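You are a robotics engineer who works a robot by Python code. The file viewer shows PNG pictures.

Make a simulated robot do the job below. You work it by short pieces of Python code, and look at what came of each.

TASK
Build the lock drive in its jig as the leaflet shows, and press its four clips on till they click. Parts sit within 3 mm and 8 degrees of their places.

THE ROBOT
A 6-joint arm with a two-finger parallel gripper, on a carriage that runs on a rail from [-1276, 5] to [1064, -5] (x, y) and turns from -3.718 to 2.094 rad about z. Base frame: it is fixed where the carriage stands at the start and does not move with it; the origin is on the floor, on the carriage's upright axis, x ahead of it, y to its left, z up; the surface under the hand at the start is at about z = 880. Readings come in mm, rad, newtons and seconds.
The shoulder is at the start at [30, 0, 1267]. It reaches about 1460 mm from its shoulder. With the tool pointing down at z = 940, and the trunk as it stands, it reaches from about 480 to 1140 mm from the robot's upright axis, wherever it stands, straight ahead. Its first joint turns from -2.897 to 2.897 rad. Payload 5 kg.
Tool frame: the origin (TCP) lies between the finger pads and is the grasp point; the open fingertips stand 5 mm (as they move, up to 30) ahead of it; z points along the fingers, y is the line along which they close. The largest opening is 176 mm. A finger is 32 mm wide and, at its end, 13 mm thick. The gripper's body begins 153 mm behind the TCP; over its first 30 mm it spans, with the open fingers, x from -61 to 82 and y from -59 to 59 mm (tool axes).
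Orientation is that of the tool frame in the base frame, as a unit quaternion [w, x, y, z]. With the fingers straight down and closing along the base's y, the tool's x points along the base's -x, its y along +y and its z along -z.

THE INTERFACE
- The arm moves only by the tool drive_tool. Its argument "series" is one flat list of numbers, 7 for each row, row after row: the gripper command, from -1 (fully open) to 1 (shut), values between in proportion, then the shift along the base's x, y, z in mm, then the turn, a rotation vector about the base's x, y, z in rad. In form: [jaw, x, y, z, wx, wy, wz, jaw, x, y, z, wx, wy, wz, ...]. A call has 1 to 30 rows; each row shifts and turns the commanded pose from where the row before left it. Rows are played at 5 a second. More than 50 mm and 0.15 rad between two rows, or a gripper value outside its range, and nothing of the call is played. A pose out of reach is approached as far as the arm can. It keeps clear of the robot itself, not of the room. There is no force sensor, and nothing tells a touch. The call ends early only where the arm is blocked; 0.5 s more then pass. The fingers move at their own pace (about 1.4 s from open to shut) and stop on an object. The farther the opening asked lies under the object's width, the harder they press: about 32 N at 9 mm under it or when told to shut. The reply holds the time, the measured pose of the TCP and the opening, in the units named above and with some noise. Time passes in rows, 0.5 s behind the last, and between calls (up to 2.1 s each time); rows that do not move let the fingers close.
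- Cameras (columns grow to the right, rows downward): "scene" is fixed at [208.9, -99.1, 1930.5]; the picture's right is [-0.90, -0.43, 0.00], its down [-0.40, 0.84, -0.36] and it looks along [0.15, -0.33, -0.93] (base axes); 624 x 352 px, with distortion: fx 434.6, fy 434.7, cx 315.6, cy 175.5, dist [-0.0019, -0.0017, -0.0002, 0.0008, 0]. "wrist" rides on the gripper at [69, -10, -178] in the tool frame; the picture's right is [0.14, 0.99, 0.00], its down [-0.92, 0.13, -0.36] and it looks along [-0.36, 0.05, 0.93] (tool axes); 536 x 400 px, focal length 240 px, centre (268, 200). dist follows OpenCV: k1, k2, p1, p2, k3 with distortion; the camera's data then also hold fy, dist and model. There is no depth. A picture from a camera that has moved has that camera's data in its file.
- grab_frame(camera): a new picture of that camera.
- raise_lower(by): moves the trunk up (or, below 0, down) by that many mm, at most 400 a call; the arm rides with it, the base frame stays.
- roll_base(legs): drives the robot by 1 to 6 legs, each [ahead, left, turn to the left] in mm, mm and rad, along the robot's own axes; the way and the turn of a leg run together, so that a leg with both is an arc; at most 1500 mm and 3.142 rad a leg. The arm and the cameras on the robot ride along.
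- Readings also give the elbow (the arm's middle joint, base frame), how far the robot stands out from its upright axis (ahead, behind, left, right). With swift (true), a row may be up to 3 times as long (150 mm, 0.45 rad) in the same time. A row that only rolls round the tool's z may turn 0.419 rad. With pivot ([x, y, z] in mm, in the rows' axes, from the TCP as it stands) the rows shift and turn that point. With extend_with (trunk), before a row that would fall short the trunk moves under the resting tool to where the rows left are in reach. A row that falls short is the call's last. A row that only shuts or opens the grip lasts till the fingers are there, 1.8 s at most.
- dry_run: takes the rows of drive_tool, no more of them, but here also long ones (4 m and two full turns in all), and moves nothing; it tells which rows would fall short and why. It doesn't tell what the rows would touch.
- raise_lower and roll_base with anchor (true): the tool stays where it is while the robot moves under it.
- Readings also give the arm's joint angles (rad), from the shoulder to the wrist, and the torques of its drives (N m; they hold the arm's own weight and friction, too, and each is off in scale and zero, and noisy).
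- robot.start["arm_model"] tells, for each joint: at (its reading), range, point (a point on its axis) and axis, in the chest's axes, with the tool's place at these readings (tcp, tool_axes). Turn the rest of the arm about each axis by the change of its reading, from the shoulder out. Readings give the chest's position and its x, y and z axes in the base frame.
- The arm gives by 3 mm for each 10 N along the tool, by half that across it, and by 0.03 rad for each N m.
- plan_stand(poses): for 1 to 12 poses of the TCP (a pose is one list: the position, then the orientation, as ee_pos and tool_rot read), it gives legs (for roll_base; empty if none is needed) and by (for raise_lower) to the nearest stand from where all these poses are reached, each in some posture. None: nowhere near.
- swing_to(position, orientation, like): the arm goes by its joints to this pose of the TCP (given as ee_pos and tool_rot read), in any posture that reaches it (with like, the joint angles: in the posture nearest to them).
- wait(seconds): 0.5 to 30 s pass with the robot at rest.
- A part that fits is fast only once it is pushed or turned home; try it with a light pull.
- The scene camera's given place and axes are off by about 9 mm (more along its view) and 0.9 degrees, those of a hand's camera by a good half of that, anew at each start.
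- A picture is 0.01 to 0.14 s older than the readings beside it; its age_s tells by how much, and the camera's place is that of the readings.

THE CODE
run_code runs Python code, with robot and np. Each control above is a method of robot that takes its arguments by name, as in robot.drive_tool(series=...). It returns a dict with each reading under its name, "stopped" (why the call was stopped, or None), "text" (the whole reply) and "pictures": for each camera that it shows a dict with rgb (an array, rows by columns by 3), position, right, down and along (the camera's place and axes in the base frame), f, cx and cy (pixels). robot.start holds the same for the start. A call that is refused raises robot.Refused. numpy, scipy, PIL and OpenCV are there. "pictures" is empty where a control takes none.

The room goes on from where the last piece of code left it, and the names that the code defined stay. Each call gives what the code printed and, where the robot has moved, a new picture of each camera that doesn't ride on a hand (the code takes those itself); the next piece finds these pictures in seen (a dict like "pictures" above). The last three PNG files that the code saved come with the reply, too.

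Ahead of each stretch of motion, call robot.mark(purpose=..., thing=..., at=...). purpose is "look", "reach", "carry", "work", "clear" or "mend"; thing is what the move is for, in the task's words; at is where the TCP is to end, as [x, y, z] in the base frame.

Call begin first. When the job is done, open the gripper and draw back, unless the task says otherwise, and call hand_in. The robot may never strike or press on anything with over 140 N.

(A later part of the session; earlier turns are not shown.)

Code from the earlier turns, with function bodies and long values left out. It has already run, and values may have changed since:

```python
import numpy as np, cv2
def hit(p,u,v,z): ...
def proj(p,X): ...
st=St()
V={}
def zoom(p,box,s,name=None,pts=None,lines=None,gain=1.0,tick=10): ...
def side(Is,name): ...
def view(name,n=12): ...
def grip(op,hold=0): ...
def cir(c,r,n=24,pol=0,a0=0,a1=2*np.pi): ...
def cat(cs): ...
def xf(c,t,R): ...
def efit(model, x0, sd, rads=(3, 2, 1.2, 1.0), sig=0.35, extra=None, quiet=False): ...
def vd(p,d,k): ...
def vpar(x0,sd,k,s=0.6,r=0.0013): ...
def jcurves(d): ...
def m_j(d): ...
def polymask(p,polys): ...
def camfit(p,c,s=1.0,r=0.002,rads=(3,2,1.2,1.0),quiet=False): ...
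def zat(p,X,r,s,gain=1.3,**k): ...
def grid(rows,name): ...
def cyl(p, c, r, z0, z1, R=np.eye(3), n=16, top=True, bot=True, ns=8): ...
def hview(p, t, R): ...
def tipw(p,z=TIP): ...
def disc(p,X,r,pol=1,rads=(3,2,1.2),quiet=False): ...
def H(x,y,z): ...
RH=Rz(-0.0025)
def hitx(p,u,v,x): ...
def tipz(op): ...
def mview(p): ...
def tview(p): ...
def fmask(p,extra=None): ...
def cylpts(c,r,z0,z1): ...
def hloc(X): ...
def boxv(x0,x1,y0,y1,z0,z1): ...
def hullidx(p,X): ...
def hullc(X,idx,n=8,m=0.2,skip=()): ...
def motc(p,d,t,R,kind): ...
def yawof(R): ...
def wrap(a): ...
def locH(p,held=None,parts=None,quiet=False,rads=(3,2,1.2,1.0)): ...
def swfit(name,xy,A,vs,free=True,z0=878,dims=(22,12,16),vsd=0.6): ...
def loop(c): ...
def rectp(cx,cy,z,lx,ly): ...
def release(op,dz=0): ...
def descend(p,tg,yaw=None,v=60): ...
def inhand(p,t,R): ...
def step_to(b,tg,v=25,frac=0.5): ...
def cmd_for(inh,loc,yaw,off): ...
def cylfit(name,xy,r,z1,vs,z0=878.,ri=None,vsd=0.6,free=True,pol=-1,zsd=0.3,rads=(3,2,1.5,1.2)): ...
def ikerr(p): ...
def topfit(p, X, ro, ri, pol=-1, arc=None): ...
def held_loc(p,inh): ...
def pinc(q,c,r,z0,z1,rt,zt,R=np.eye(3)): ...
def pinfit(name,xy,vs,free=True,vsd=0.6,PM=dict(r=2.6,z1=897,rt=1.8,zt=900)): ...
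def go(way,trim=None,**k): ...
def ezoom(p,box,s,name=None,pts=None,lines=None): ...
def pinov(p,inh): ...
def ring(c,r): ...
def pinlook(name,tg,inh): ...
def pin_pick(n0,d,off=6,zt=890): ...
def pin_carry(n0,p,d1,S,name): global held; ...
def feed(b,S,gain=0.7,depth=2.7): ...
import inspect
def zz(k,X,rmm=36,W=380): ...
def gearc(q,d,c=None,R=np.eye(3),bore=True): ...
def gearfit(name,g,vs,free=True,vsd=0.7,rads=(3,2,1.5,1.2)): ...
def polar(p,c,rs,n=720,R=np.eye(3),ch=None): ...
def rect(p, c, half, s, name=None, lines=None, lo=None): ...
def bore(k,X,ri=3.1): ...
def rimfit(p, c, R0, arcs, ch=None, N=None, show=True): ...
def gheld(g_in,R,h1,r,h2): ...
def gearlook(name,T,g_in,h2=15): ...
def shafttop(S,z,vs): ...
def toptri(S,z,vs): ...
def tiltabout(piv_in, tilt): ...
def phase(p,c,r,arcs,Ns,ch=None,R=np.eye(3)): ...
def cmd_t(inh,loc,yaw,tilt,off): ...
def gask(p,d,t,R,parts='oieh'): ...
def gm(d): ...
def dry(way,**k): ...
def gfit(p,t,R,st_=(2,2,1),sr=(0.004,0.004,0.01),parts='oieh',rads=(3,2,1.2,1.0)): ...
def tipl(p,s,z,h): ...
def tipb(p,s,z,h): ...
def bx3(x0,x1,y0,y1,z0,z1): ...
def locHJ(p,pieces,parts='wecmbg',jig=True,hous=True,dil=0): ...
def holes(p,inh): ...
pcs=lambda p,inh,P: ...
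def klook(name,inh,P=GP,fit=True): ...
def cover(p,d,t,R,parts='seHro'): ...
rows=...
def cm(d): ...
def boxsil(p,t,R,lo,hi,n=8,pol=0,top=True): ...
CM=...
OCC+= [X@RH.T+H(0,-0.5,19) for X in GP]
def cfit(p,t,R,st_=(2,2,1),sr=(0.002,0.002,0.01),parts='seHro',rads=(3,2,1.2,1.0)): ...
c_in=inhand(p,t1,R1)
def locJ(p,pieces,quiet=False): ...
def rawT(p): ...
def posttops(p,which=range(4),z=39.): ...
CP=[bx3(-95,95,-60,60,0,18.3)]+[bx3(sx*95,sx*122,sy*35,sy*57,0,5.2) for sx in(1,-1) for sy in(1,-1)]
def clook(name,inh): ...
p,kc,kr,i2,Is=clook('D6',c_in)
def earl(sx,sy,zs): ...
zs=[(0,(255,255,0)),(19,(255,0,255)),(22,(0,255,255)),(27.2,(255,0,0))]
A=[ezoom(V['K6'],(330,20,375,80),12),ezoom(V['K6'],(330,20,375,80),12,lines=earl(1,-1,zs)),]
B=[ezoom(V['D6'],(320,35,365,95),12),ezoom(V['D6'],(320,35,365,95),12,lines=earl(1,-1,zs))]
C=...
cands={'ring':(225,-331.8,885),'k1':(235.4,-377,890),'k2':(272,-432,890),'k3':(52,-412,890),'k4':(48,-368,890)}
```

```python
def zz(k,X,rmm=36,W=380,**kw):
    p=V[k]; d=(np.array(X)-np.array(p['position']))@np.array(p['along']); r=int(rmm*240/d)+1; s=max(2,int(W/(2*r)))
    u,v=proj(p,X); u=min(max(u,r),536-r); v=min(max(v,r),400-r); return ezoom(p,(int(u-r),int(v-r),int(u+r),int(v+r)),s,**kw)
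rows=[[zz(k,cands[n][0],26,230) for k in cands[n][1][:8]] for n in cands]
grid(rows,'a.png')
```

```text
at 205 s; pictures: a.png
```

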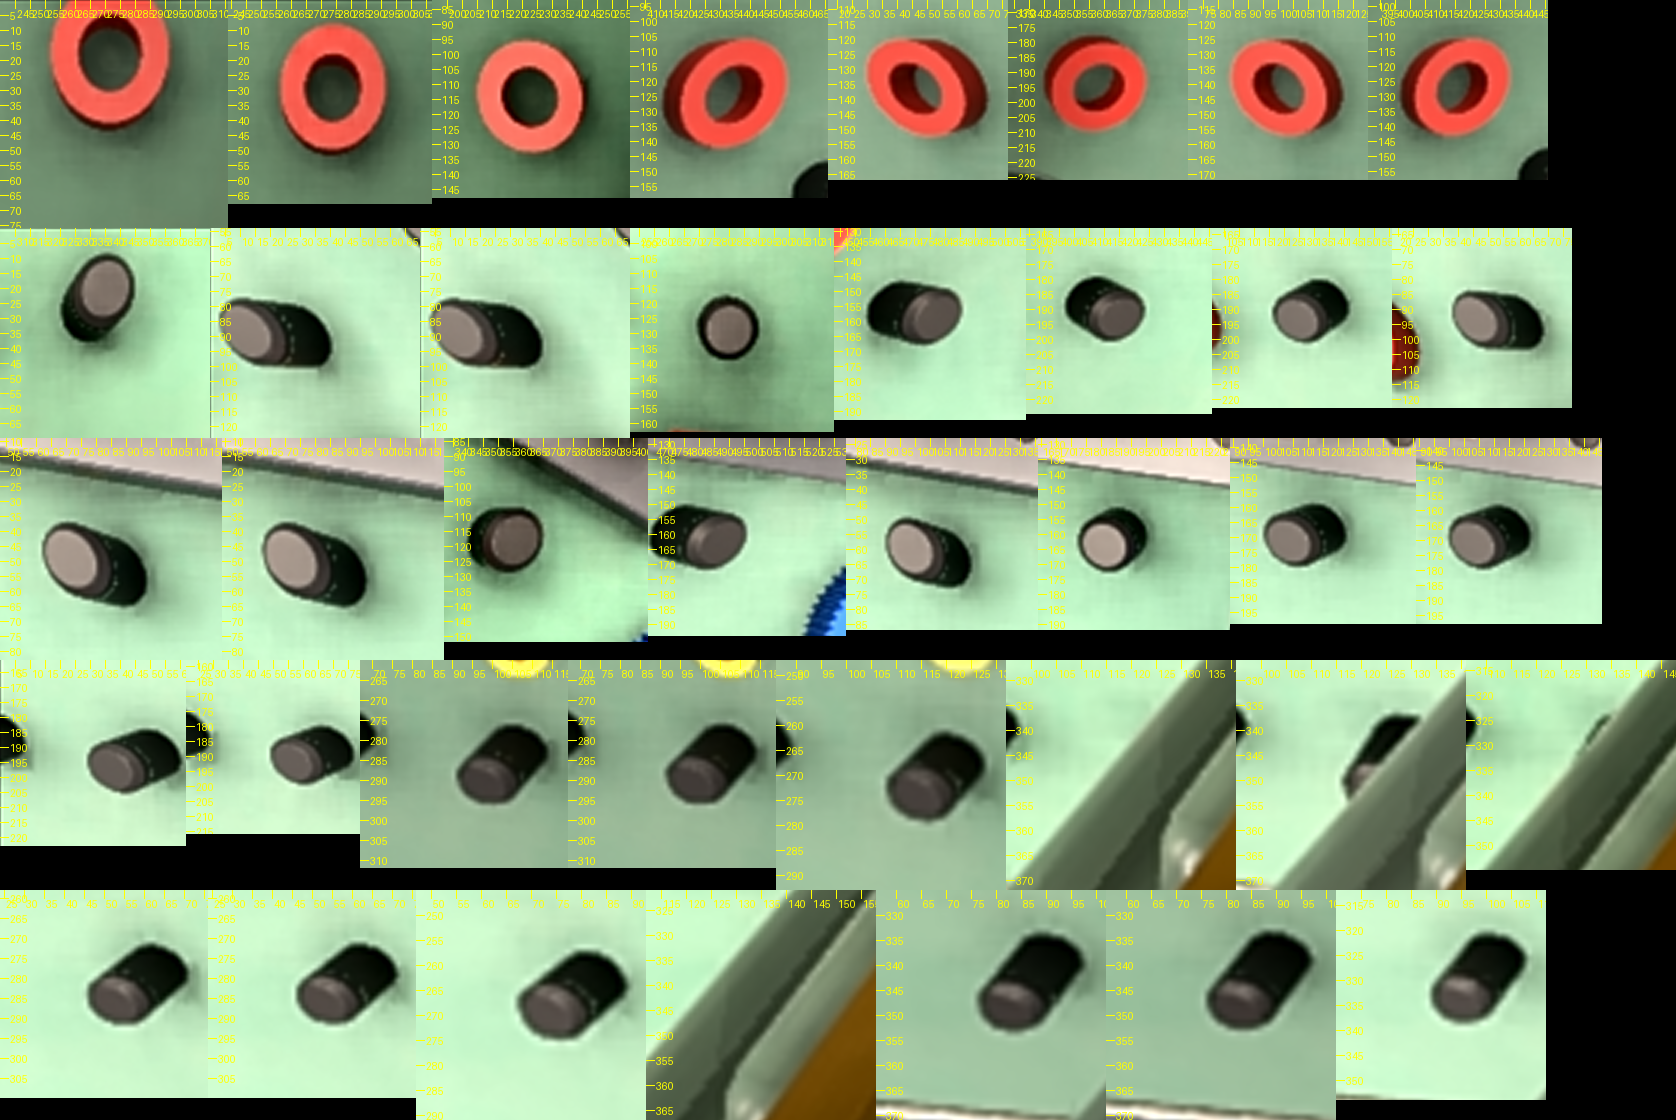

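```python
def clipc(q,c,d,R=np.eye(3),sil=True):
    cs=[xf(cir([0,0,d['ht']],d['rt'],24,1),np.array(c,float),R)]
    if sil: cs.append(cyl(q,c,d['r'],0,d['h'],R,n=14,top=False,ns=6))
    return cat(cs)
def clipfit(name,xy,vs,KM,free=True):
    x0=dict(KM,x=xy[0],y=xy[1],z0=878); sd=dict(x=3,y=3,r=0.5*free,rt=0.7*free,ht=3*free,z0=0.2*free)
    for k in vs: vpar(x0,sd,k+'_',0.7 if len(vs)>1 else 0,0)
    def m(d):
        o=[]
        for k in vs:
            q=vd(V[k],d,k+'_'); q.pop('mask',None); o.append((q,clipc(q,[d['x'],d['y'],d['z0']],d)))
        return o
    d=efit(m,x0,sd,rads=(3,2.5,2,1.5,1.2),quiet=True); print(name,{k:round(float(d[k]),2) for k in('x','y','r','z0','rt','ht')})
    return d,[zat(p,[d['x'],d['y'],885],22,5,pts=proj(p,c[0])) for p,c in m(d)]
KM=dict(r=7.5,h=12,rt=6,ht=15)
d1,I1=clipfit('k1',(235.4,-377),['Q0','C1','M1','G1','Y1','U1','C0','W0'],KM)
d2,I2=clipfit('k2',(269,-430),['C1','M1','Y1','C0','U1','P1','U0'],KM)
d3,I3=clipfit('k3',(54,-410),['O1','O0','C1','C0'],KM)
d4,I4=clipfit('k4',(50,-368),['C1','C0','P1','P0'],KM)
dr,I5=cylfit('ring',(225,-331.8),13.3,886,['Q0','M1','G1','B4','Y1','G3','U1'],ri=7.6)
grid([I1,I2,I3+I4,[I.resize((220,220)) for I in I5]],'a.png')
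```

```text
k1 {'x': 235.9, 'y': -375.79, 'r': 7.78, 'z0': 877.93, 'rt': 5.71, 'ht': 14.01}
k2 {'x': 268.16, 'y': -429.21, 'r': 7.51, 'z0': 878.18, 'rt': 6.76, 'ht': 17.29}
k3 {'x': 55.93, 'y': -408.7, 'r': 6.72, 'z0': 877.96, 'rt': 5.76, 'ht': 15.41}
k4 {'x': 48.62, 'y': -372.39, 'r': 7.59, 'z0': 877.98, 'rt': 9.16, 'ht': 14.15}
ring {'x': 225.56, 'y': -331.06, 'r': 13.49, 'z0': 877.93, 'z1': 886.31, 'ri': 7.31}
at 205 s; pictures: a.png
```

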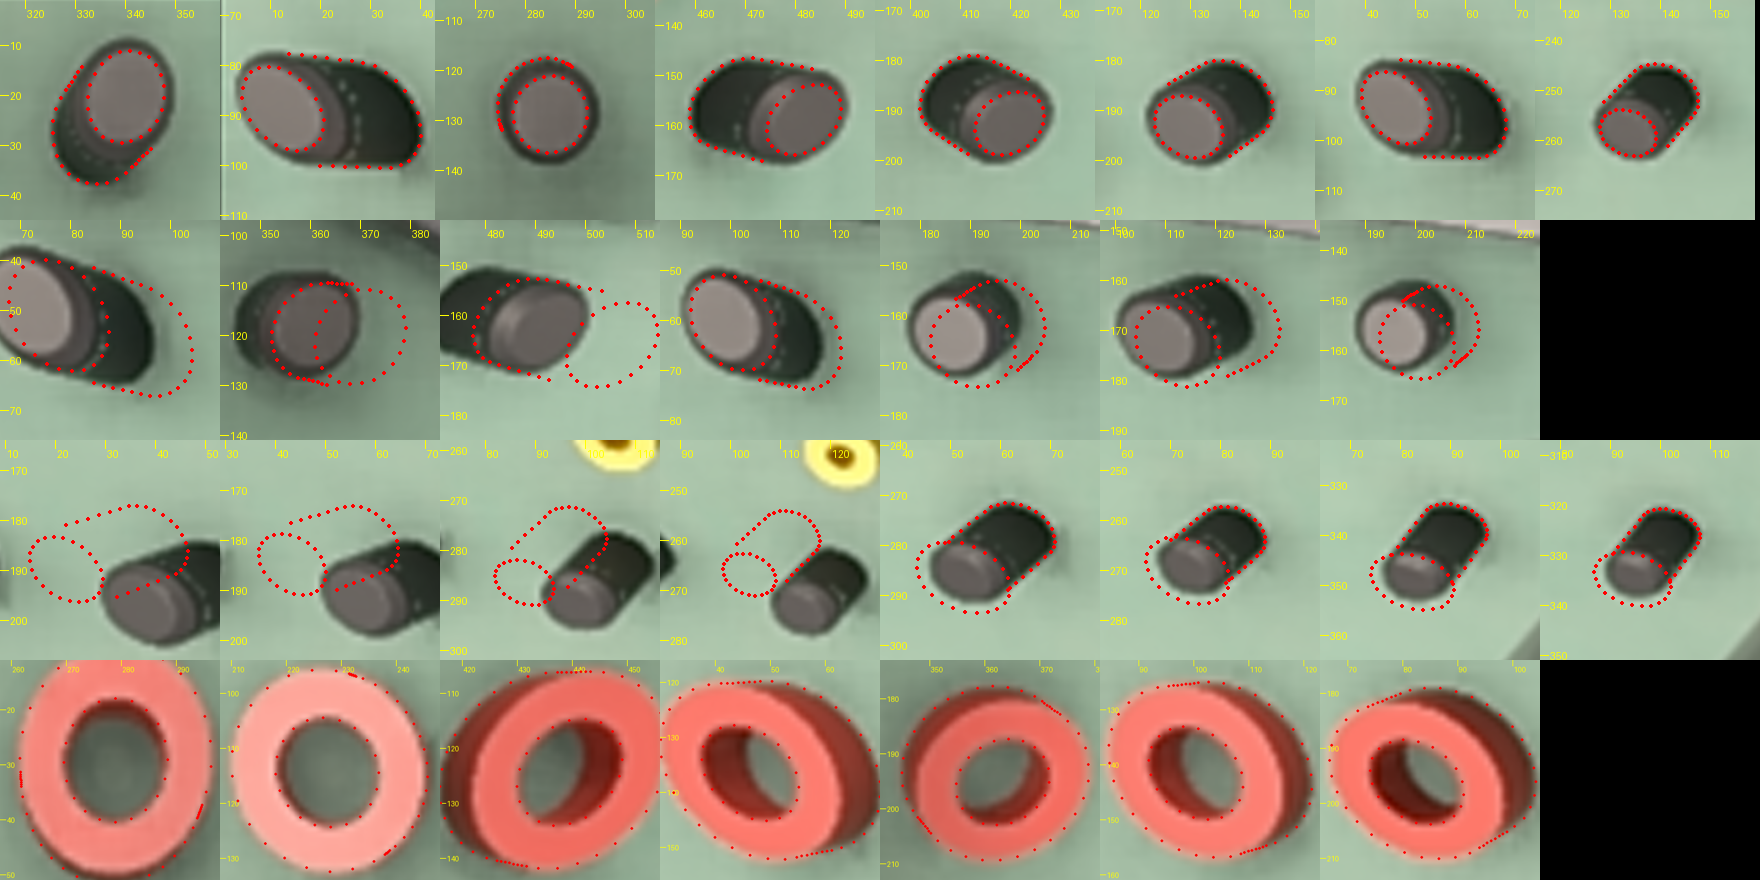

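```python
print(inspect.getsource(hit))
KM=dict(r=7.7,h=12,rt=5.7,ht=14)
a2=hit(V['U0'],(195,156),892); a3=hit(V['O1'],(38,195),892); a4=hit(V['C1'],(52,286),892); print(a2,a3,a4)
d2,I2=clipfit('k2',a2[:2],['C1','M1','Y1','C0','U1','P1','U0'],KM)
d3,I3=clipfit('k3',a3[:2],['O1','O0','C1','C0'],KM,free=False)
d4,I4=clipfit('k4',a4[:2],['C1','C0','P1','P0'],KM,free=False)
grid([I2,I3+I4],'a.png')
```

```text
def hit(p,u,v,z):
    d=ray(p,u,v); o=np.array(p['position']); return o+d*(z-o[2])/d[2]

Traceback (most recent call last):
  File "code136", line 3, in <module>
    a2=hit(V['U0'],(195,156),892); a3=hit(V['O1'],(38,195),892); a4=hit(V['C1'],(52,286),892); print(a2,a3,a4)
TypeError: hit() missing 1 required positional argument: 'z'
at 205 s; pictures: none, as the robot has not moved
```

```python
a2=hit(V['U0'],195,156,892); a3=hit(V['O1'],38,195,892); a4=hit(V['C1'],52,286,892); print(a2,a3,a4)
d2,I2=clipfit('k2',a2[:2],['C1','M1','Y1','C0','U1','P1','U0'],KM)
d3,I3=clipfit('k3',a3[:2],['O1','O0','C1','C0'],KM,free=False)
d4,I4=clipfit('k4',a4[:2],['C1','C0','P1','P0'],KM,free=False)
grid([I2,I3+I4],'a.png')
```

```text
[ 268.23730107 -423.51419133  892.        ] [  51.64000582 -419.35330459  892.        ] [  48.80995478 -371.2679992   892.        ]
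k2 {'x': 268.34, 'y': -423.93, 'r': 7.77, 'z0': 877.97, 'rt': 5.78, 'ht': 14.22}
k3 {'x': 49.39, 'y': -418.41, 'r': 7.7, 'z0': 878.0, 'rt': 5.7, 'ht': 14.0}
k4 {'x': 49.86, 'y': -373.16, 'r': 7.7, 'z0': 878.0, 'rt': 5.7, 'ht': 14.0}
at 205 s; pictures: a.png
```

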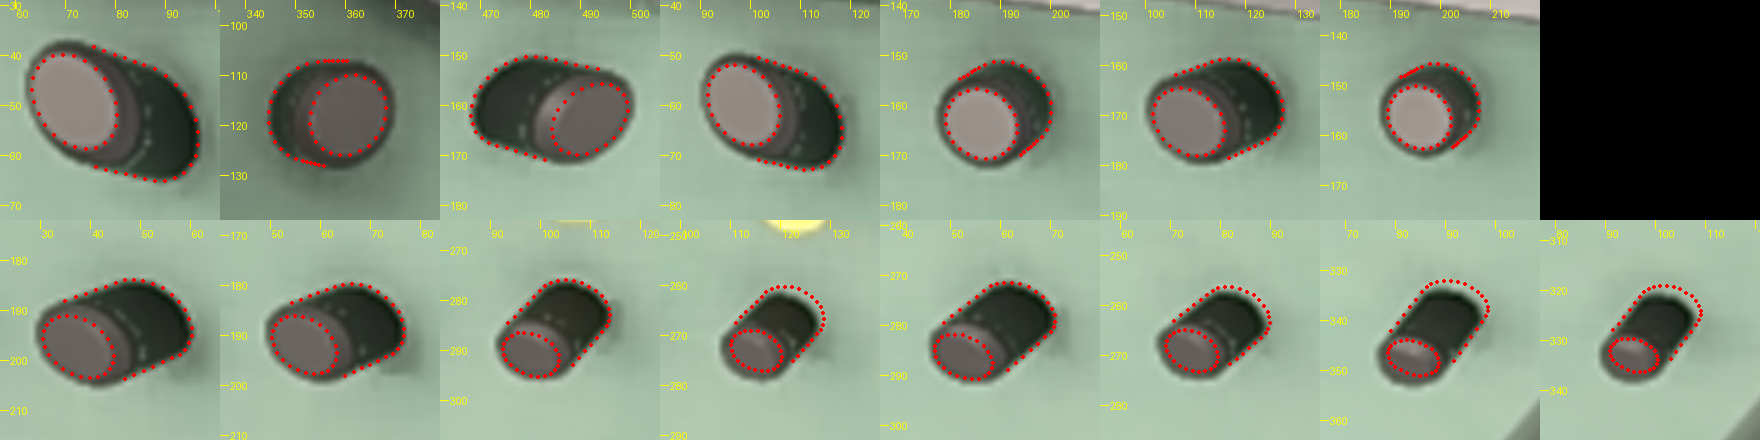

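```python
CL=np.array([(235.9,-375.8),(268.3,-423.9),(49.2,-418.4),(48.8,-372.6)])
robot.mark(purpose='clear',thing='cover',at=[429,-381,994])
release(26,2.6)
OCC+=[X@RH.T+H(0,0,23) for X in CP]+[bx3(-13,39,-7,7,18,32.5)@RH.T+H(0,0,23)]
robot.mark(purpose='reach',thing='red ring',at=[226,-331,909])
go([([st.p[0],st.p[1],996],None,26,dict(v=130)),([300,-348,994],-np.pi,37),([226.3,-331,965],None,37),([226.3,-331,926],None,37,dict(v=110))])
p=view('E0',24)
X,I=topfit(p,np.array([225.6,-331.1,886.3]),13.5,7.35,arc=[(-0.9,0.9),(2.3,4.0)]); print(X,tipw(p))
zoom(p,(130,0,536,300),4,'a.png')
```

```text
t 206.1 pos [427.5, -382.7, 964.1] err [-1.9 -1.7 -0.4] rot err [0. 0. 0.] open 26.2 stopped None
t 208.5 pos [224.3, -331.2, 925.0] err [-2.  -0.2 -1. ] rot err [ 0.    -0.002 -0.   ] open 37.0 stopped None
E0 mean err [-0.9 -0.1 -1. ] [-0.0007 -0.0031 -0.0003] torq [-0.17, -105.69, 1.27, -20.72, 0.97, 0.82, 0.67]
n 44 / 44 mad 0.048 x=225.60(0.06) y=-330.88(0.08) ri=7.31(0.07) ro=13.59(0.07)
[ 225.6026902  -330.87521664  886.3       ] [ 226.10687846 -330.72058449  895.25451203]
at 209 s; pictures: scene, a.png
```

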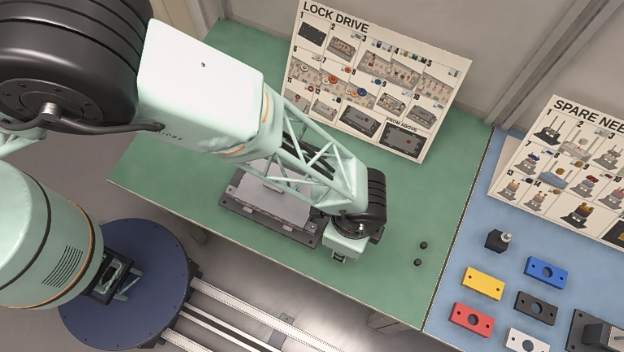

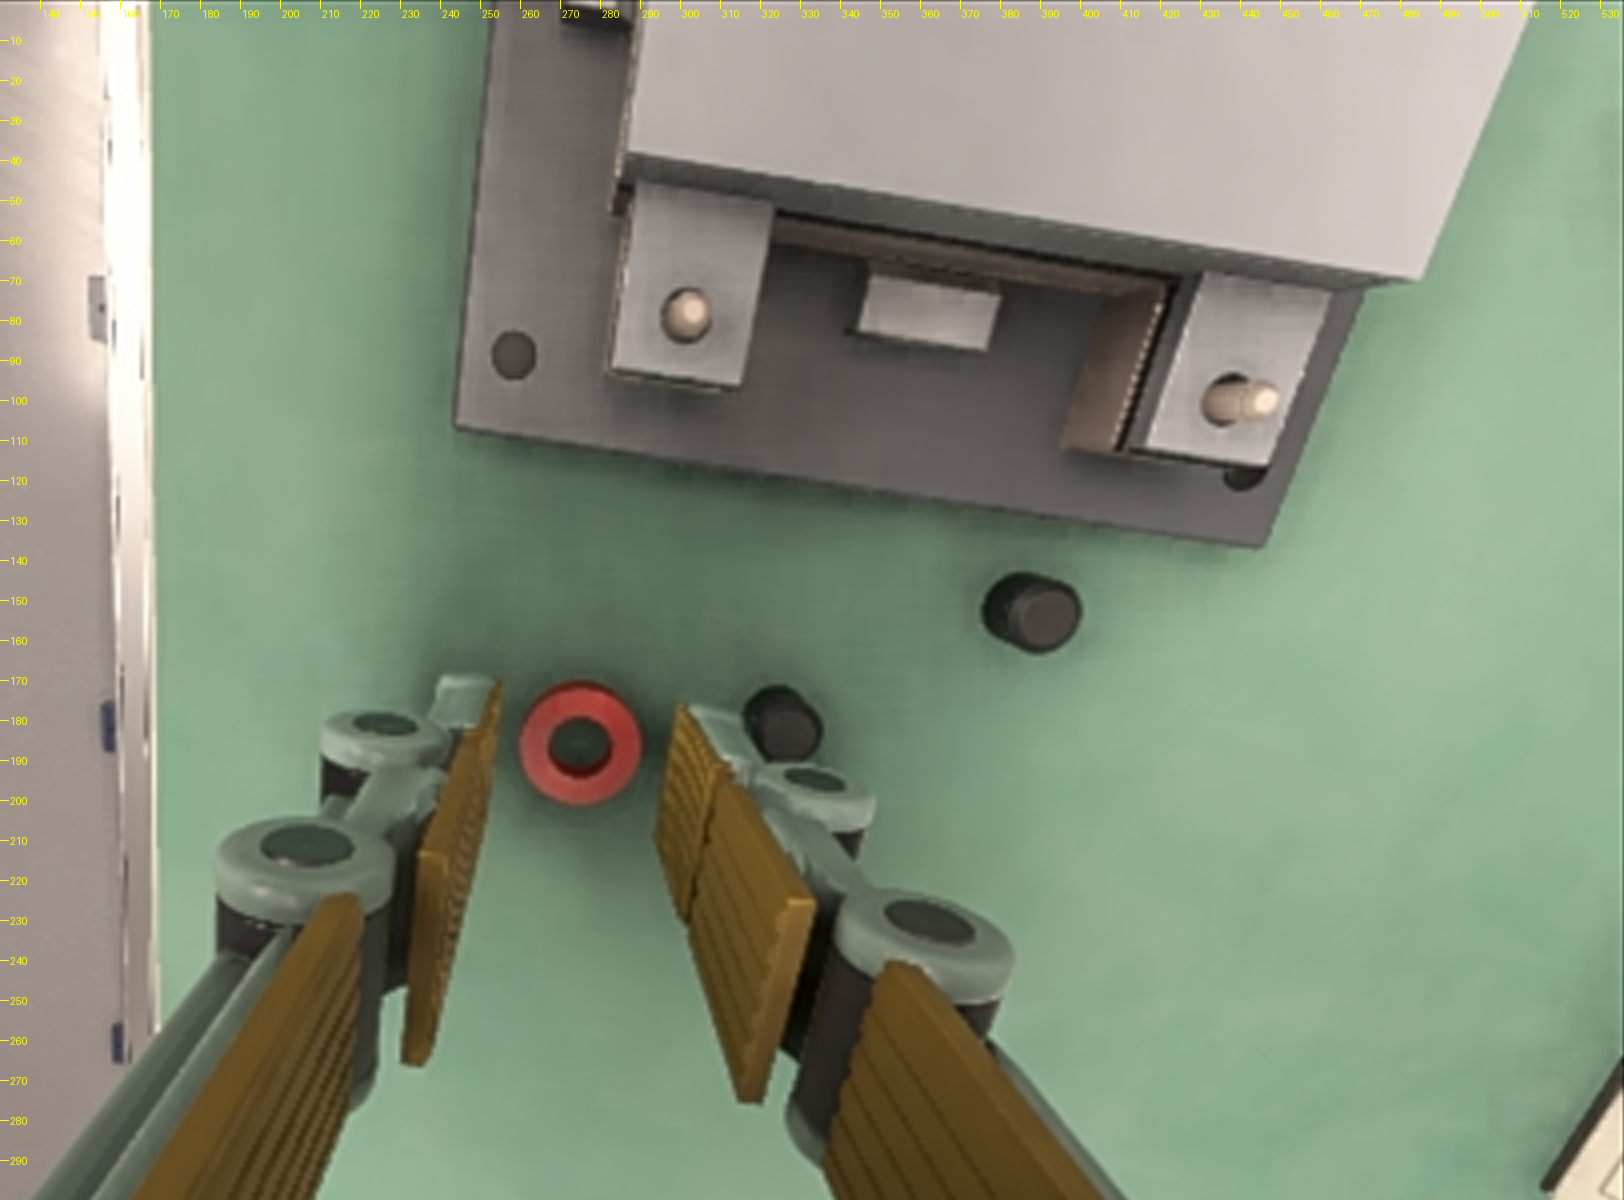

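```python
descend(p,[X[0],X[1],880.2],v=55)
grip(17)
p=view('E1',24); print(tipw(p))
X,I=topfit(p,np.array([225.6,-331.0,886.3]),13.5,7.35,arc=[(-0.7,0.7),(2.5,3.8)]); print(X)
r_in=inhand(p,[X[0],X[1],878],np.eye(3))[0]; print(r_in)
side([I,ezoom(p,(390,50,490,140),6)],'a.png')
```

```text
descend [ -0.5   -0.15 -15.05] 0
t 209.4 pos [223.6, -332.5, 909.7] err [-2.2 -1.3 -1.2] rot err [ 0.    -0.002 -0.   ] open 37.0 stopped None
t 209.9 pos [223.6, -332.5, 909.8] err [-2.2 -1.3 -1.1] rot err [ 0.    -0.002 -0.   ] open 26.8 stopped None
E1 mean err [-1.8 -0.9 -0.7] [-0.0003 -0.0025  0.0005] torq [1.08, -103.84, 0.93, -21.12, 0.68, 0.29, 0.77]
[ 224.68694259 -331.63290853  880.59179063]
n 44 / 44 mad 0.058 x=225.30(0.06) y=-331.74(0.08) ri=7.32(0.06) ro=13.58(0.07)
[ 225.29729368 -331.73557125  886.3       ]
[ 1.20373066 -0.3478595  32.2933614 ]
at 210 s; pictures: scene, a.png
```

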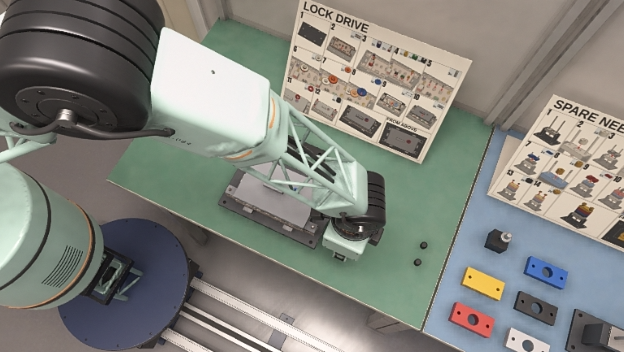

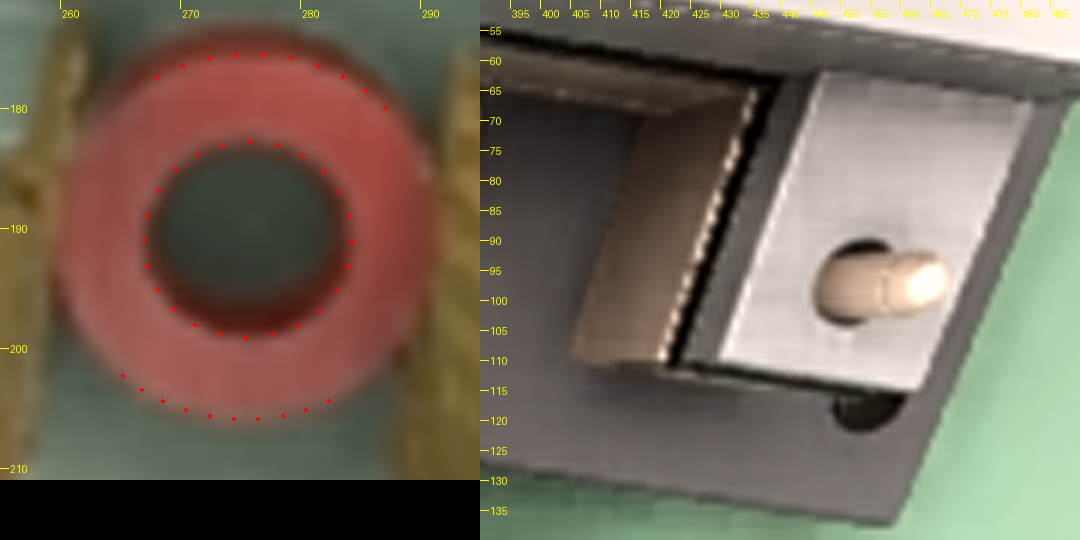

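```python
HB=np.array([-40.2,-11.7,61.8]); tl=np.array([-0.1,0,0])
tg=cmd_t(r_in,HB+[0,0.5,3.8],-np.pi,tl,[-1.7,-1.0,-0.7]); print(tg)
robot.mark(purpose='carry',thing='red ring',at=[float(x) for x in tg])
go([(st.p+[0,0,35],None,None,dict(v=130)),([255,-342,998],None,None),([tg[0]-3,tg[1]+1,1003],None,None,dict(tilt=tl,v=220)),(tg+[0,0,8],None,None,dict(v=90)),(tg,None,None,dict(v=45))])
def rlook(name):
    p=view(name,24); t,R=p['T']; fmask(p,[cylpts(t+R@r_in,14,(t+R@r_in)[2]-2,(t+R@r_in)[2]+10)])
    c=cover(p,CM,H(-0.3,0.3,23),RH,'so'); c=cat([c,]); camfit(p,c,1.5,0.0013); t,R=p['T']; print('  tool-cmd',(t-p['cmd'][0]).round(2))
    b=held_loc(p,r_in); Xh=hloc(bore(name,H(*HB),3.4)); print('ring bottom',b.round(2),'hub',Xh.round(2),'off',(b-Xh).round(2))
    top=t+R@(r_in+[0,0,-8.3]); rr=lambda r:top+np.array([[r*np.cos(a),r*np.sin(a),0] for a in np.linspace(0,2*np.pi,40)])@R.T
    return p,b,Xh,[zat(p,top,24,14),zat(p,top,24,14,lines=[ring(H(*Xh),3.4),ring(H(*Xh),7),(rr(7.3),(0,255,255)),(rr(13.6),(0,255,255))])]
p,b,Xh,Is=rlook('E2'); side(Is,'a.png')
```

```text
[ 384.518395   -389.22163016  988.36675711]
t 212.1 pos [383.5, -391.0, 987.5] err [-1.  -1.8 -0.9] rot err [ 0.004   0.0019 -0.0021] open 26.8 stopped None
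E2 mean err [-0.6 -1.2 -0.7] [ 0.0024  0.0021 -0.0017] torq [2.05, -86.9, 0.38, -18.35, 1.06, 0.3, 0.73]
n 63 / 136 mad 0.16 x=-0.19(0.14) y=0.08(0.12) z=-0.92(0.17) a=-0.0001(0.0013) b=-0.0003(0.0012) c=-0.0005(0.0008)
  tool-cmd [-0.79 -1.08 -1.64]
ring bottom [-39.36 -11.21  64.65] hub [-39.57 -11.39  61.8 ] off [0.21 0.18 2.85]
at 212 s; pictures: scene, a.png
```

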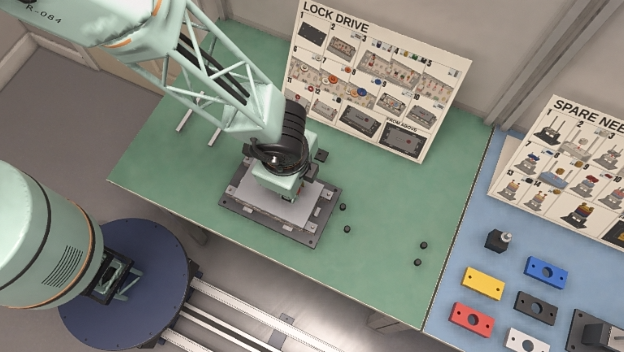

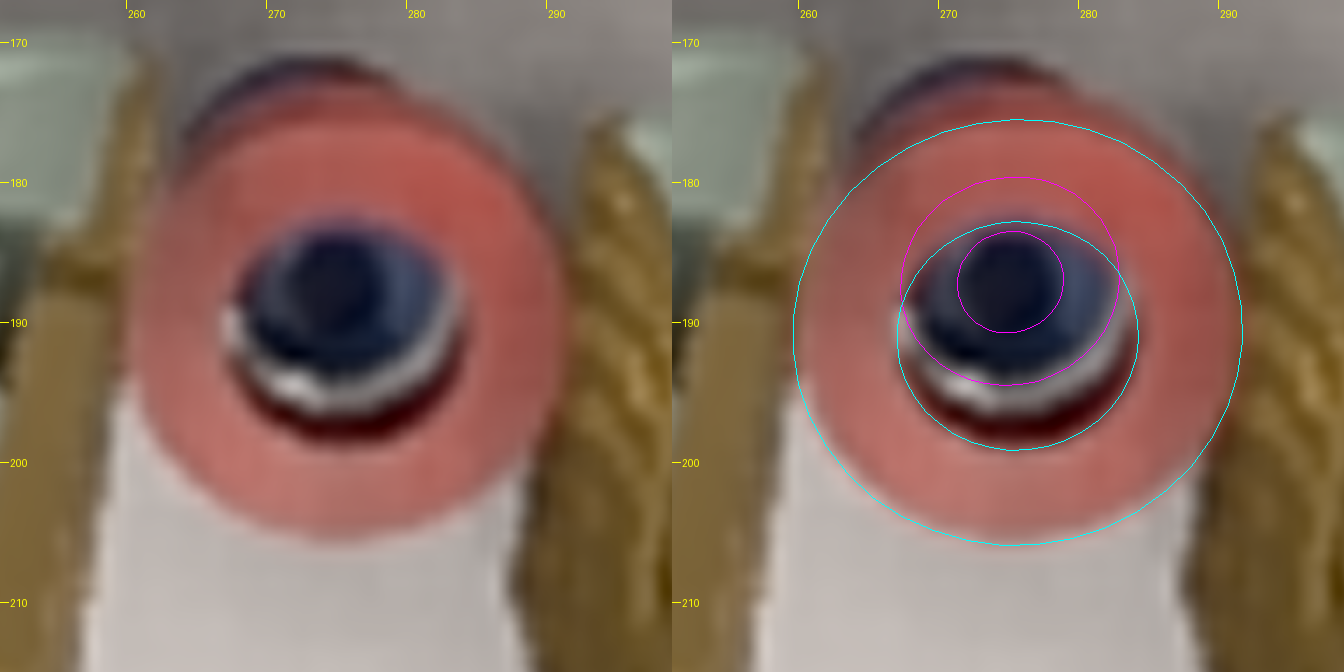

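```python
go([(st.p+[-0.1,0.25,-1.2],None,None),(st.p+[-0.1,0.25,-5.8],None,None)],v=12,blend=0.2)
p,b,Xh,Is=rlook('E3'); side(Is,'a.png')
```

```text
t 213.0 pos [382.2, -389.4, 984.7] err [-2.2 -0.4  2.1] rot err [ 0.002   0.0039 -0.0022] open 26.8 stopped None
E3 mean err [-1.9 -0.8  1.9] [ 0.002   0.0035 -0.0028] torq [1.62, -82.38, 0.95, -15.63, 1.15, 0.35, 0.84]
n 60 / 136 mad 0.148 x=0.97(0.14) y=-0.64(0.12) z=-1.56(0.16) a=0.0000(0.0013) b=-0.0003(0.0012) c=-0.0007(0.0009)
  tool-cmd [-0.98 -1.49  0.38]
ring bottom [-39.69 -11.38  60.87] hub [-40.08 -11.33  61.8 ] off [ 0.4  -0.04 -0.93]
at 213 s; pictures: scene, a.png
```

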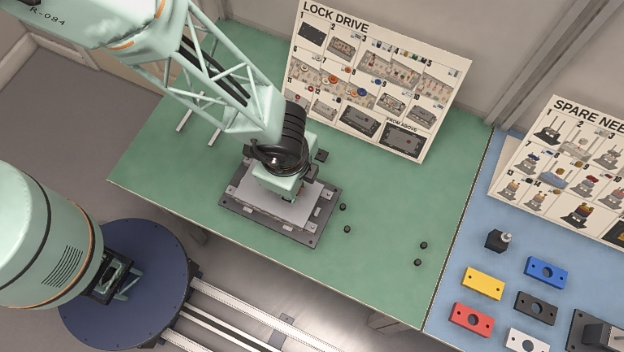

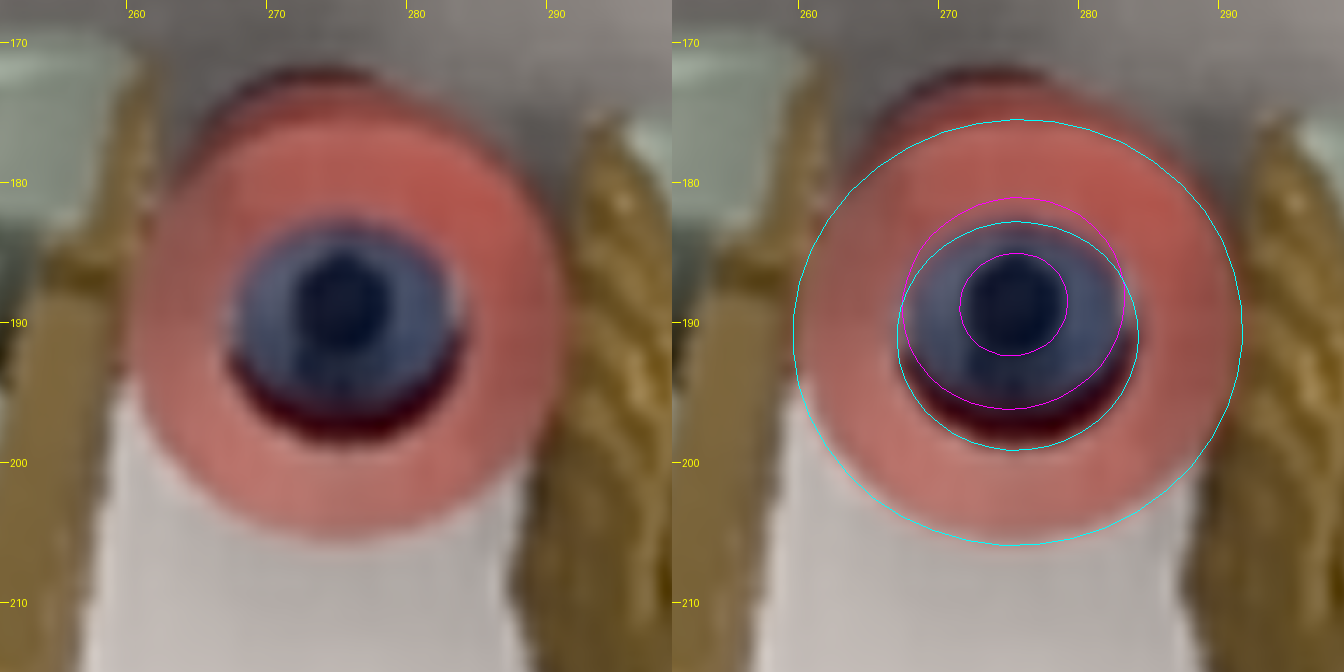

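```python
go([(st.p+[-1.5,0.5,0],None,None)],v=4,blend=0.15)
p,b,Xh,Is=rlook('E4'); side(Is,'a.png')
```

```text
t 213.7 pos [380.4, -390.0, 983.6] err [-2.5 -1.5  1. ] rot err [ 0.002   0.0039 -0.0022] open 26.8 stopped None
E4 mean err [-2.6 -1.6  1.1] [ 0.0013  0.0033 -0.0027] torq [1.84, -81.45, -0.83, -15.53, 1.0, 0.74, 0.77]
n 52 / 136 mad 0.165 x=0.94(0.15) y=0.34(0.12) z=-0.74(0.18) a=0.0001(0.0013) b=-0.0001(0.0012) c=-0.0007(0.0009)
  tool-cmd [-1.67 -1.23  0.36]
ring bottom [-41.89 -10.64  60.85] hub [-41.49 -12.32  61.8 ] off [-0.4   1.68 -0.95]
at 214 s; pictures: scene, a.png
```

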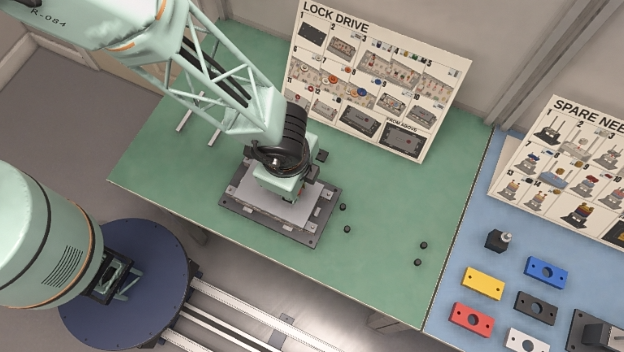

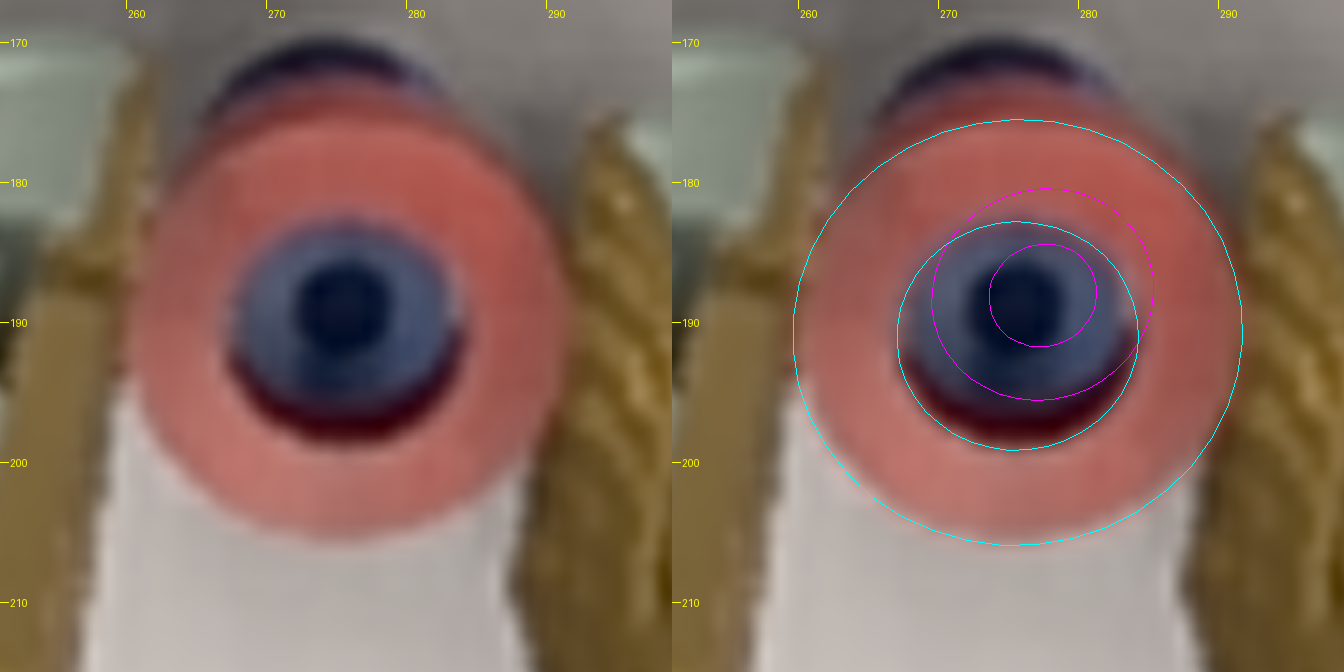

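```python
go([(st.p+[-1.3,0.5,0],None,None)],v=4,blend=0.15)
def rlook(name):
    p=view(name,24); t,R=p['T']; fmask(p,[cylpts(t+R@r_in,14,(t+R@r_in)[2]-2,(t+R@r_in)[2]+10)])
    c=cover(p,CM,H(-0.3,0.3,23),RH,'so'); camfit(p,c,1.5,0.0013); t,R=p['T']; print('  tool-cmd',(t-p['cmd'][0]).round(2))
    b=held_loc(p,r_in); X0=t+R@r_in; o=np.array(p['position']); X0=X0+np.array([-0.7,0,0]); X0[2]=H(*HB)[2]
    Xh=hloc(bore(name,X0,3.4)); print('ring bottom',b.round(2),'hub',Xh.round(2),'off',(b-Xh).round(2))
    top=t+R@(r_in+[0,0,-8.3]); rr=lambda r:top+np.array([[r*np.cos(a),r*np.sin(a),0] for a in np.linspace(0,2*np.pi,40)])@R.T
    return p,b,Xh,[zat(p,top,24,14),zat(p,top,24,14,lines=[ring(H(*Xh),3.4),ring(H(*Xh),7),(rr(7.3),(0,255,255)),(rr(13.6),(0,255,255))])]
HB[2]=60.6
p,b,Xh,Is=rlook('E5'); side(Is,'a.png')
```

```text
t 214.5 pos [379.5, -389.2, 984.3] err [-2.1 -1.2  1.7] rot err [-0.      0.0039 -0.0022] open 26.8 stopped None
E5 mean err [-2.5 -1.5  1.4] [ 0.0004  0.0024 -0.0023] torq [1.54, -81.94, 0.58, -15.5, 0.81, 0.54, 0.78]
n 53 / 136 mad 0.105 x=1.04(0.14) y=0.19(0.11) z=-1.24(0.18) a=-0.0000(0.0013) b=-0.0001(0.0012) c=-0.0007(0.0009)
  tool-cmd [-1.47 -1.28  0.2 ]
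ring bottom [-42.96 -10.23  60.69] hub [-43.99 -10.6   60.6 ] off [1.03 0.37 0.09]
at 214 s; pictures: scene, a.png
```

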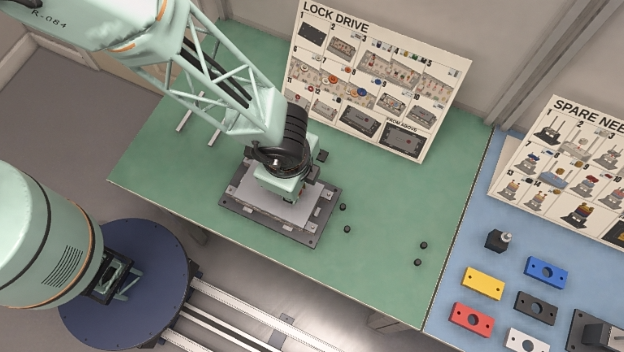

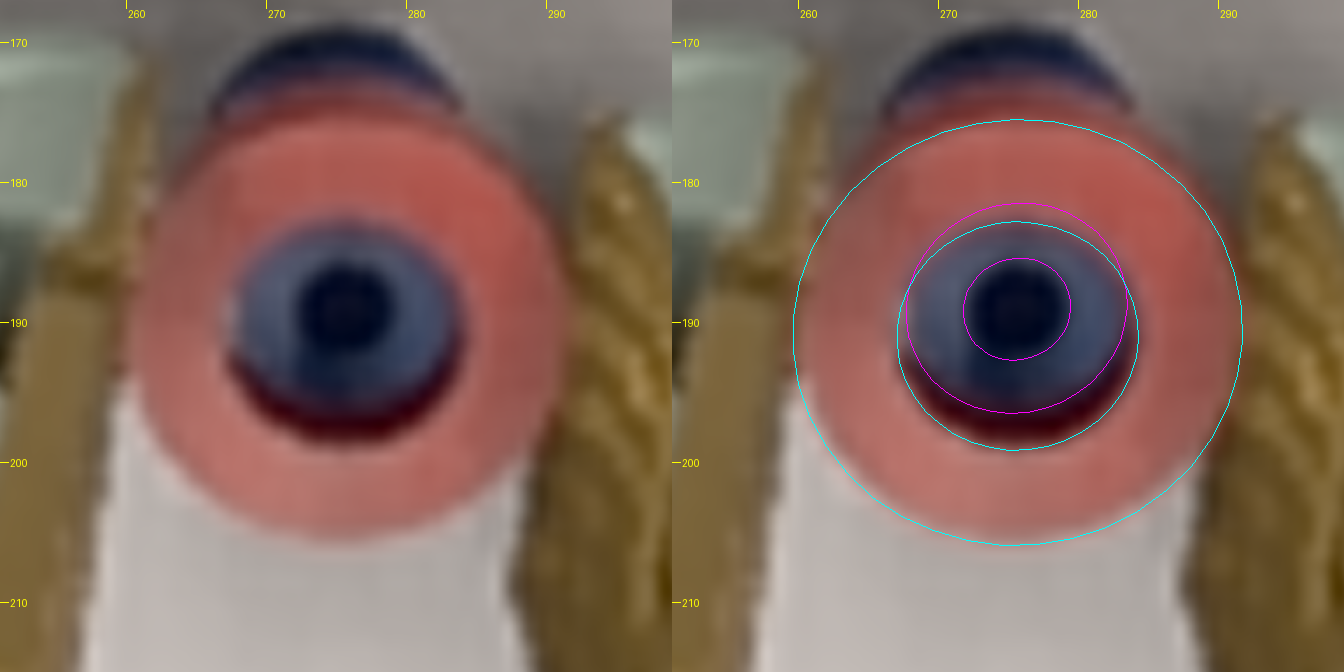

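```python
robot.mark(purpose='mend',thing='red ring',at=[float(x) for x in st.p+[2.6,-0.8,3.8]])
go([(st.p+[2.0,-0.6,1.6],None,None),(st.p+[2.6,-0.8,3.8],None,None)],v=9,blend=0.15)
p,b,Xh,Is=rlook('E6'); side(Is,'a.png')
```

```text
t 215.5 pos [381.8, -389.5, 985.5] err [-2.4 -0.7 -0.9] rot err [ 0.006   0.0039 -0.0022] open 26.8 stopped None
E6 mean err [-2.1 -0.7 -0.6] [ 0.005   0.0022 -0.0018] torq [1.83, -88.75, 0.64, -16.96, 1.11, 0.29, 0.68]
n 55 / 136 mad 0.145 x=0.12(0.14) y=-0.59(0.12) z=-1.63(0.18) a=0.0000(0.0013) b=0.0000(0.0012) c=-0.0009(0.0009)
  tool-cmd [-1.93 -1.27 -2.2 ]
ring bottom [-40.81 -10.87  62.08] hub [-41.57 -12.36  60.6 ] off [0.76 1.49 1.48]
at 215 s; pictures: scene, a.png
```

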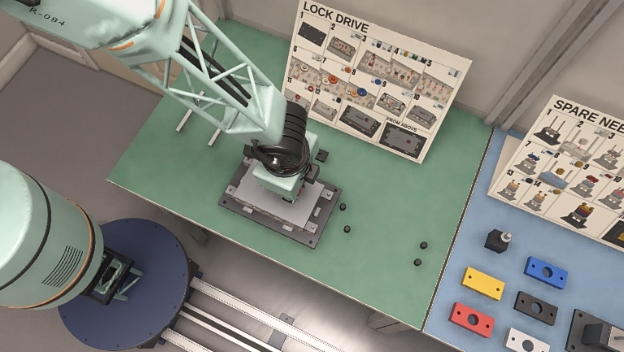

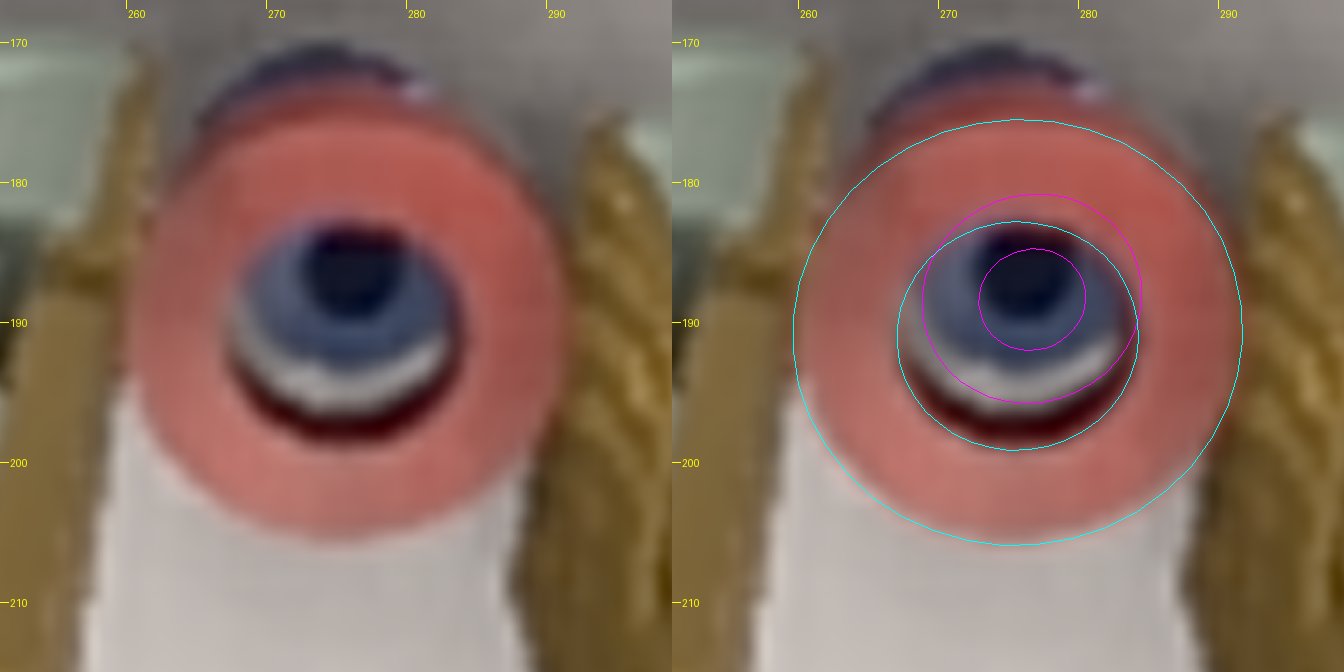

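```python
def hubfit(p,uv,z):
    X=hit(p,*uv,H(0,0,z)[2]); q=dict(p); q.pop('mask',None)
    m=lambda d:[(q,cat([cir([d['x'],d['y'],X[2]],d['ri'],20,-1,np.pi-1.7,np.pi+1.7)]))]
    d=efit(m,dict(x=X[0],y=X[1],ri=3.3),dict(x=1,y=1,ri=0.1),rads=(1.5,1.2,1.0)); return hloc([d['x'],d['y'],X[2]])
for k,uv in(('E2',(275.2,187.2)),('E3',(275.4,188.7)),('E4',(275.5,189)),('E5',(275.6,189)),('E6',(276,186.2))):
    Xh=hubfit(V[k],uv,60.6); bb=held_loc(V[k],r_in); print(k,Xh.round(2),(bb-Xh).round(2))
```

```text
n 20 / 20 mad 0.1 x=384.22(0.17) y=-393.57(0.11) ri=3.2817(0.0831)
E2 [-40.   -11.67  60.6 ] [0.64 0.46 4.05]
n 20 / 20 mad 0.079 x=383.84(0.15) y=-393.49(0.11) ri=3.2500(0.0838)
E3 [-40.38 -11.59  60.6 ] [0.7  0.22 0.27]
n 20 / 20 mad 0.056 x=381.48(0.15) y=-392.87(0.10) ri=3.2477(0.0843)
E4 [-42.74 -10.98  60.6 ] [0.86 0.33 0.25]
n 20 / 20 mad 0.073 x=380.52(0.15) y=-392.48(0.10) ri=3.2683(0.0833)
E5 [-43.7  -10.59  60.6 ] [0.75 0.36 0.09]
n 20 / 20 mad 0.077 x=384.55(0.15) y=-393.48(0.10) ri=3.2714(0.0814)
E6 [-39.67 -11.57  60.6 ] [-1.14  0.71  1.48]
at 215 s; pictures: none, as the robot has not moved
```

```python
robot.mark(purpose='carry',thing='red ring',at=[385,-393,963])
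go([(st.p+[0.75,-0.25,-0.1],None,None,dict(v=4)),(st.p+[0.75,-0.25,-4.0],None,None)],v=10,blend=0.15)
p,b,Xh,Is=rlook('E7'); side(Is,'a.png')
```

```text
t 216.6 pos [382.2, -391.6, 981.0] err [-2.8 -2.6 -1.4] rot err [ 0.006   0.0039 -0.0022] open 26.8 stopped None
E7 mean err [-2.5 -1.8 -1.4] [ 0.0054  0.0029 -0.0017] torq [1.17, -89.96, 0.15, -19.23, 1.28, 0.39, 0.72]
n 56 / 136 mad 0.172 x=0.59(0.14) y=-0.37(0.11) z=-0.28(0.16) a=-0.0000(0.0013) b=-0.0005(0.0012) c=-0.0005(0.0009)
  tool-cmd [-1.92 -2.18 -1.67]
ring bottom [-40.05 -12.    58.61] hub [-39.74 -11.48  60.6 ] off [-0.31 -0.53 -1.99]
at 217 s; pictures: scene, a.png
```

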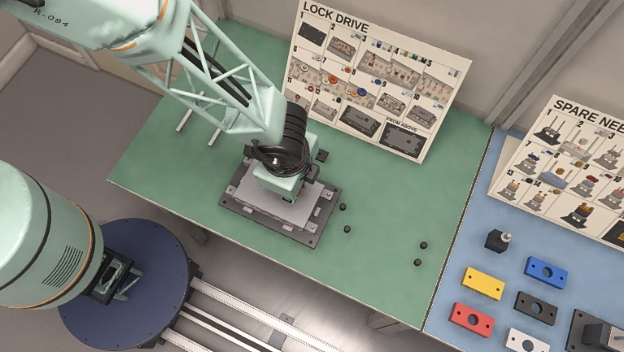

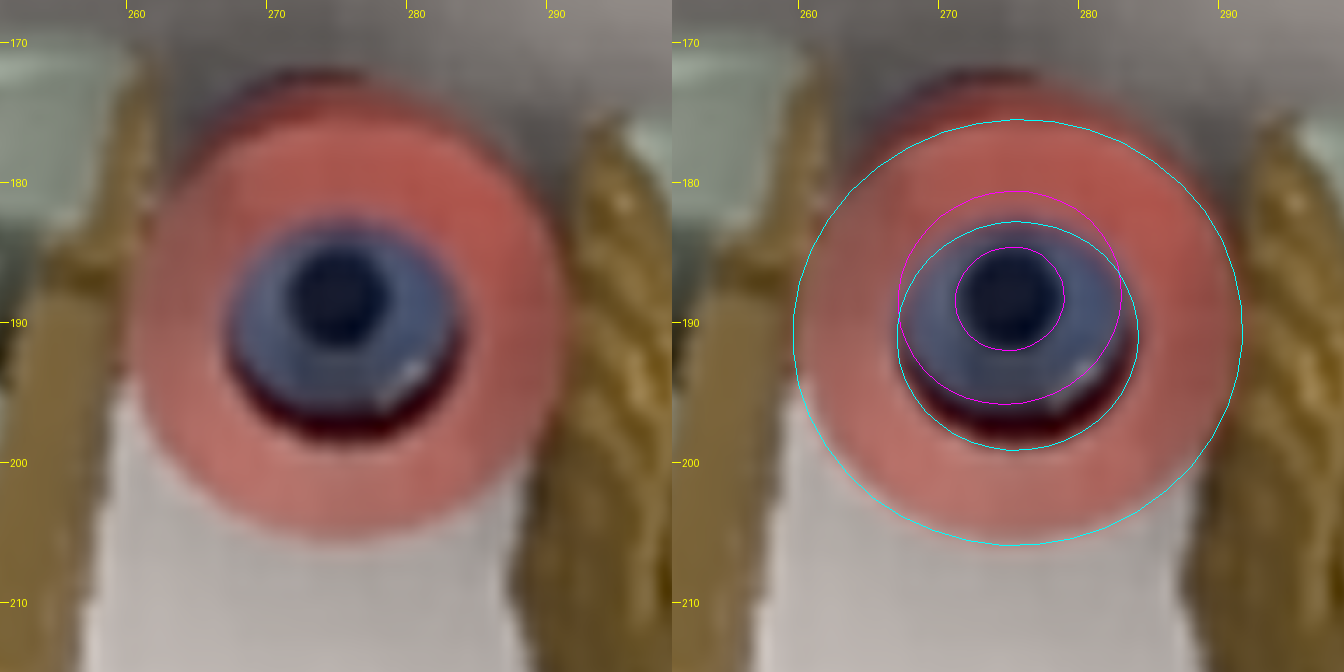

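```python
tl=np.zeros(3); t1_=tiltabout(r_in,tl)+[0.3,0.1,-3.0]
go([(t1_,None,None,dict(tilt=tl,v=12)),(t1_+[0,0,-15.0],None,None,dict(v=20))],w=0.22,blend=0.2)
p,b,Xh,Is=rlook('E8'); side(Is,'a.png')
```

```text
t 218.3 pos [382.8, -392.9, 963.3] err [-2.5 -0.8 -1.2] rot err [-0.002  0.002 -0.   ] open 26.8 stopped None
E8 mean err [-1.7 -0.7 -0.1] [-0.0005  0.0018 -0.0005] torq [-0.36, -85.4, 0.22, -17.17, 0.9, -0.32, 0.81]
n 48 / 136 mad 0.109 x=1.09(0.12) y=-0.60(0.10) z=0.04(0.15) a=0.0001(0.0013) b=-0.0002(0.0012) c=-0.0009(0.0009)
  tool-cmd [-0.63 -1.31 -0.06]
ring bottom [-38.43 -11.22  42.23] hub [-38.87 -11.58  60.6 ] off [  0.43   0.36 -18.37]
at 218 s; pictures: scene, a.png
```

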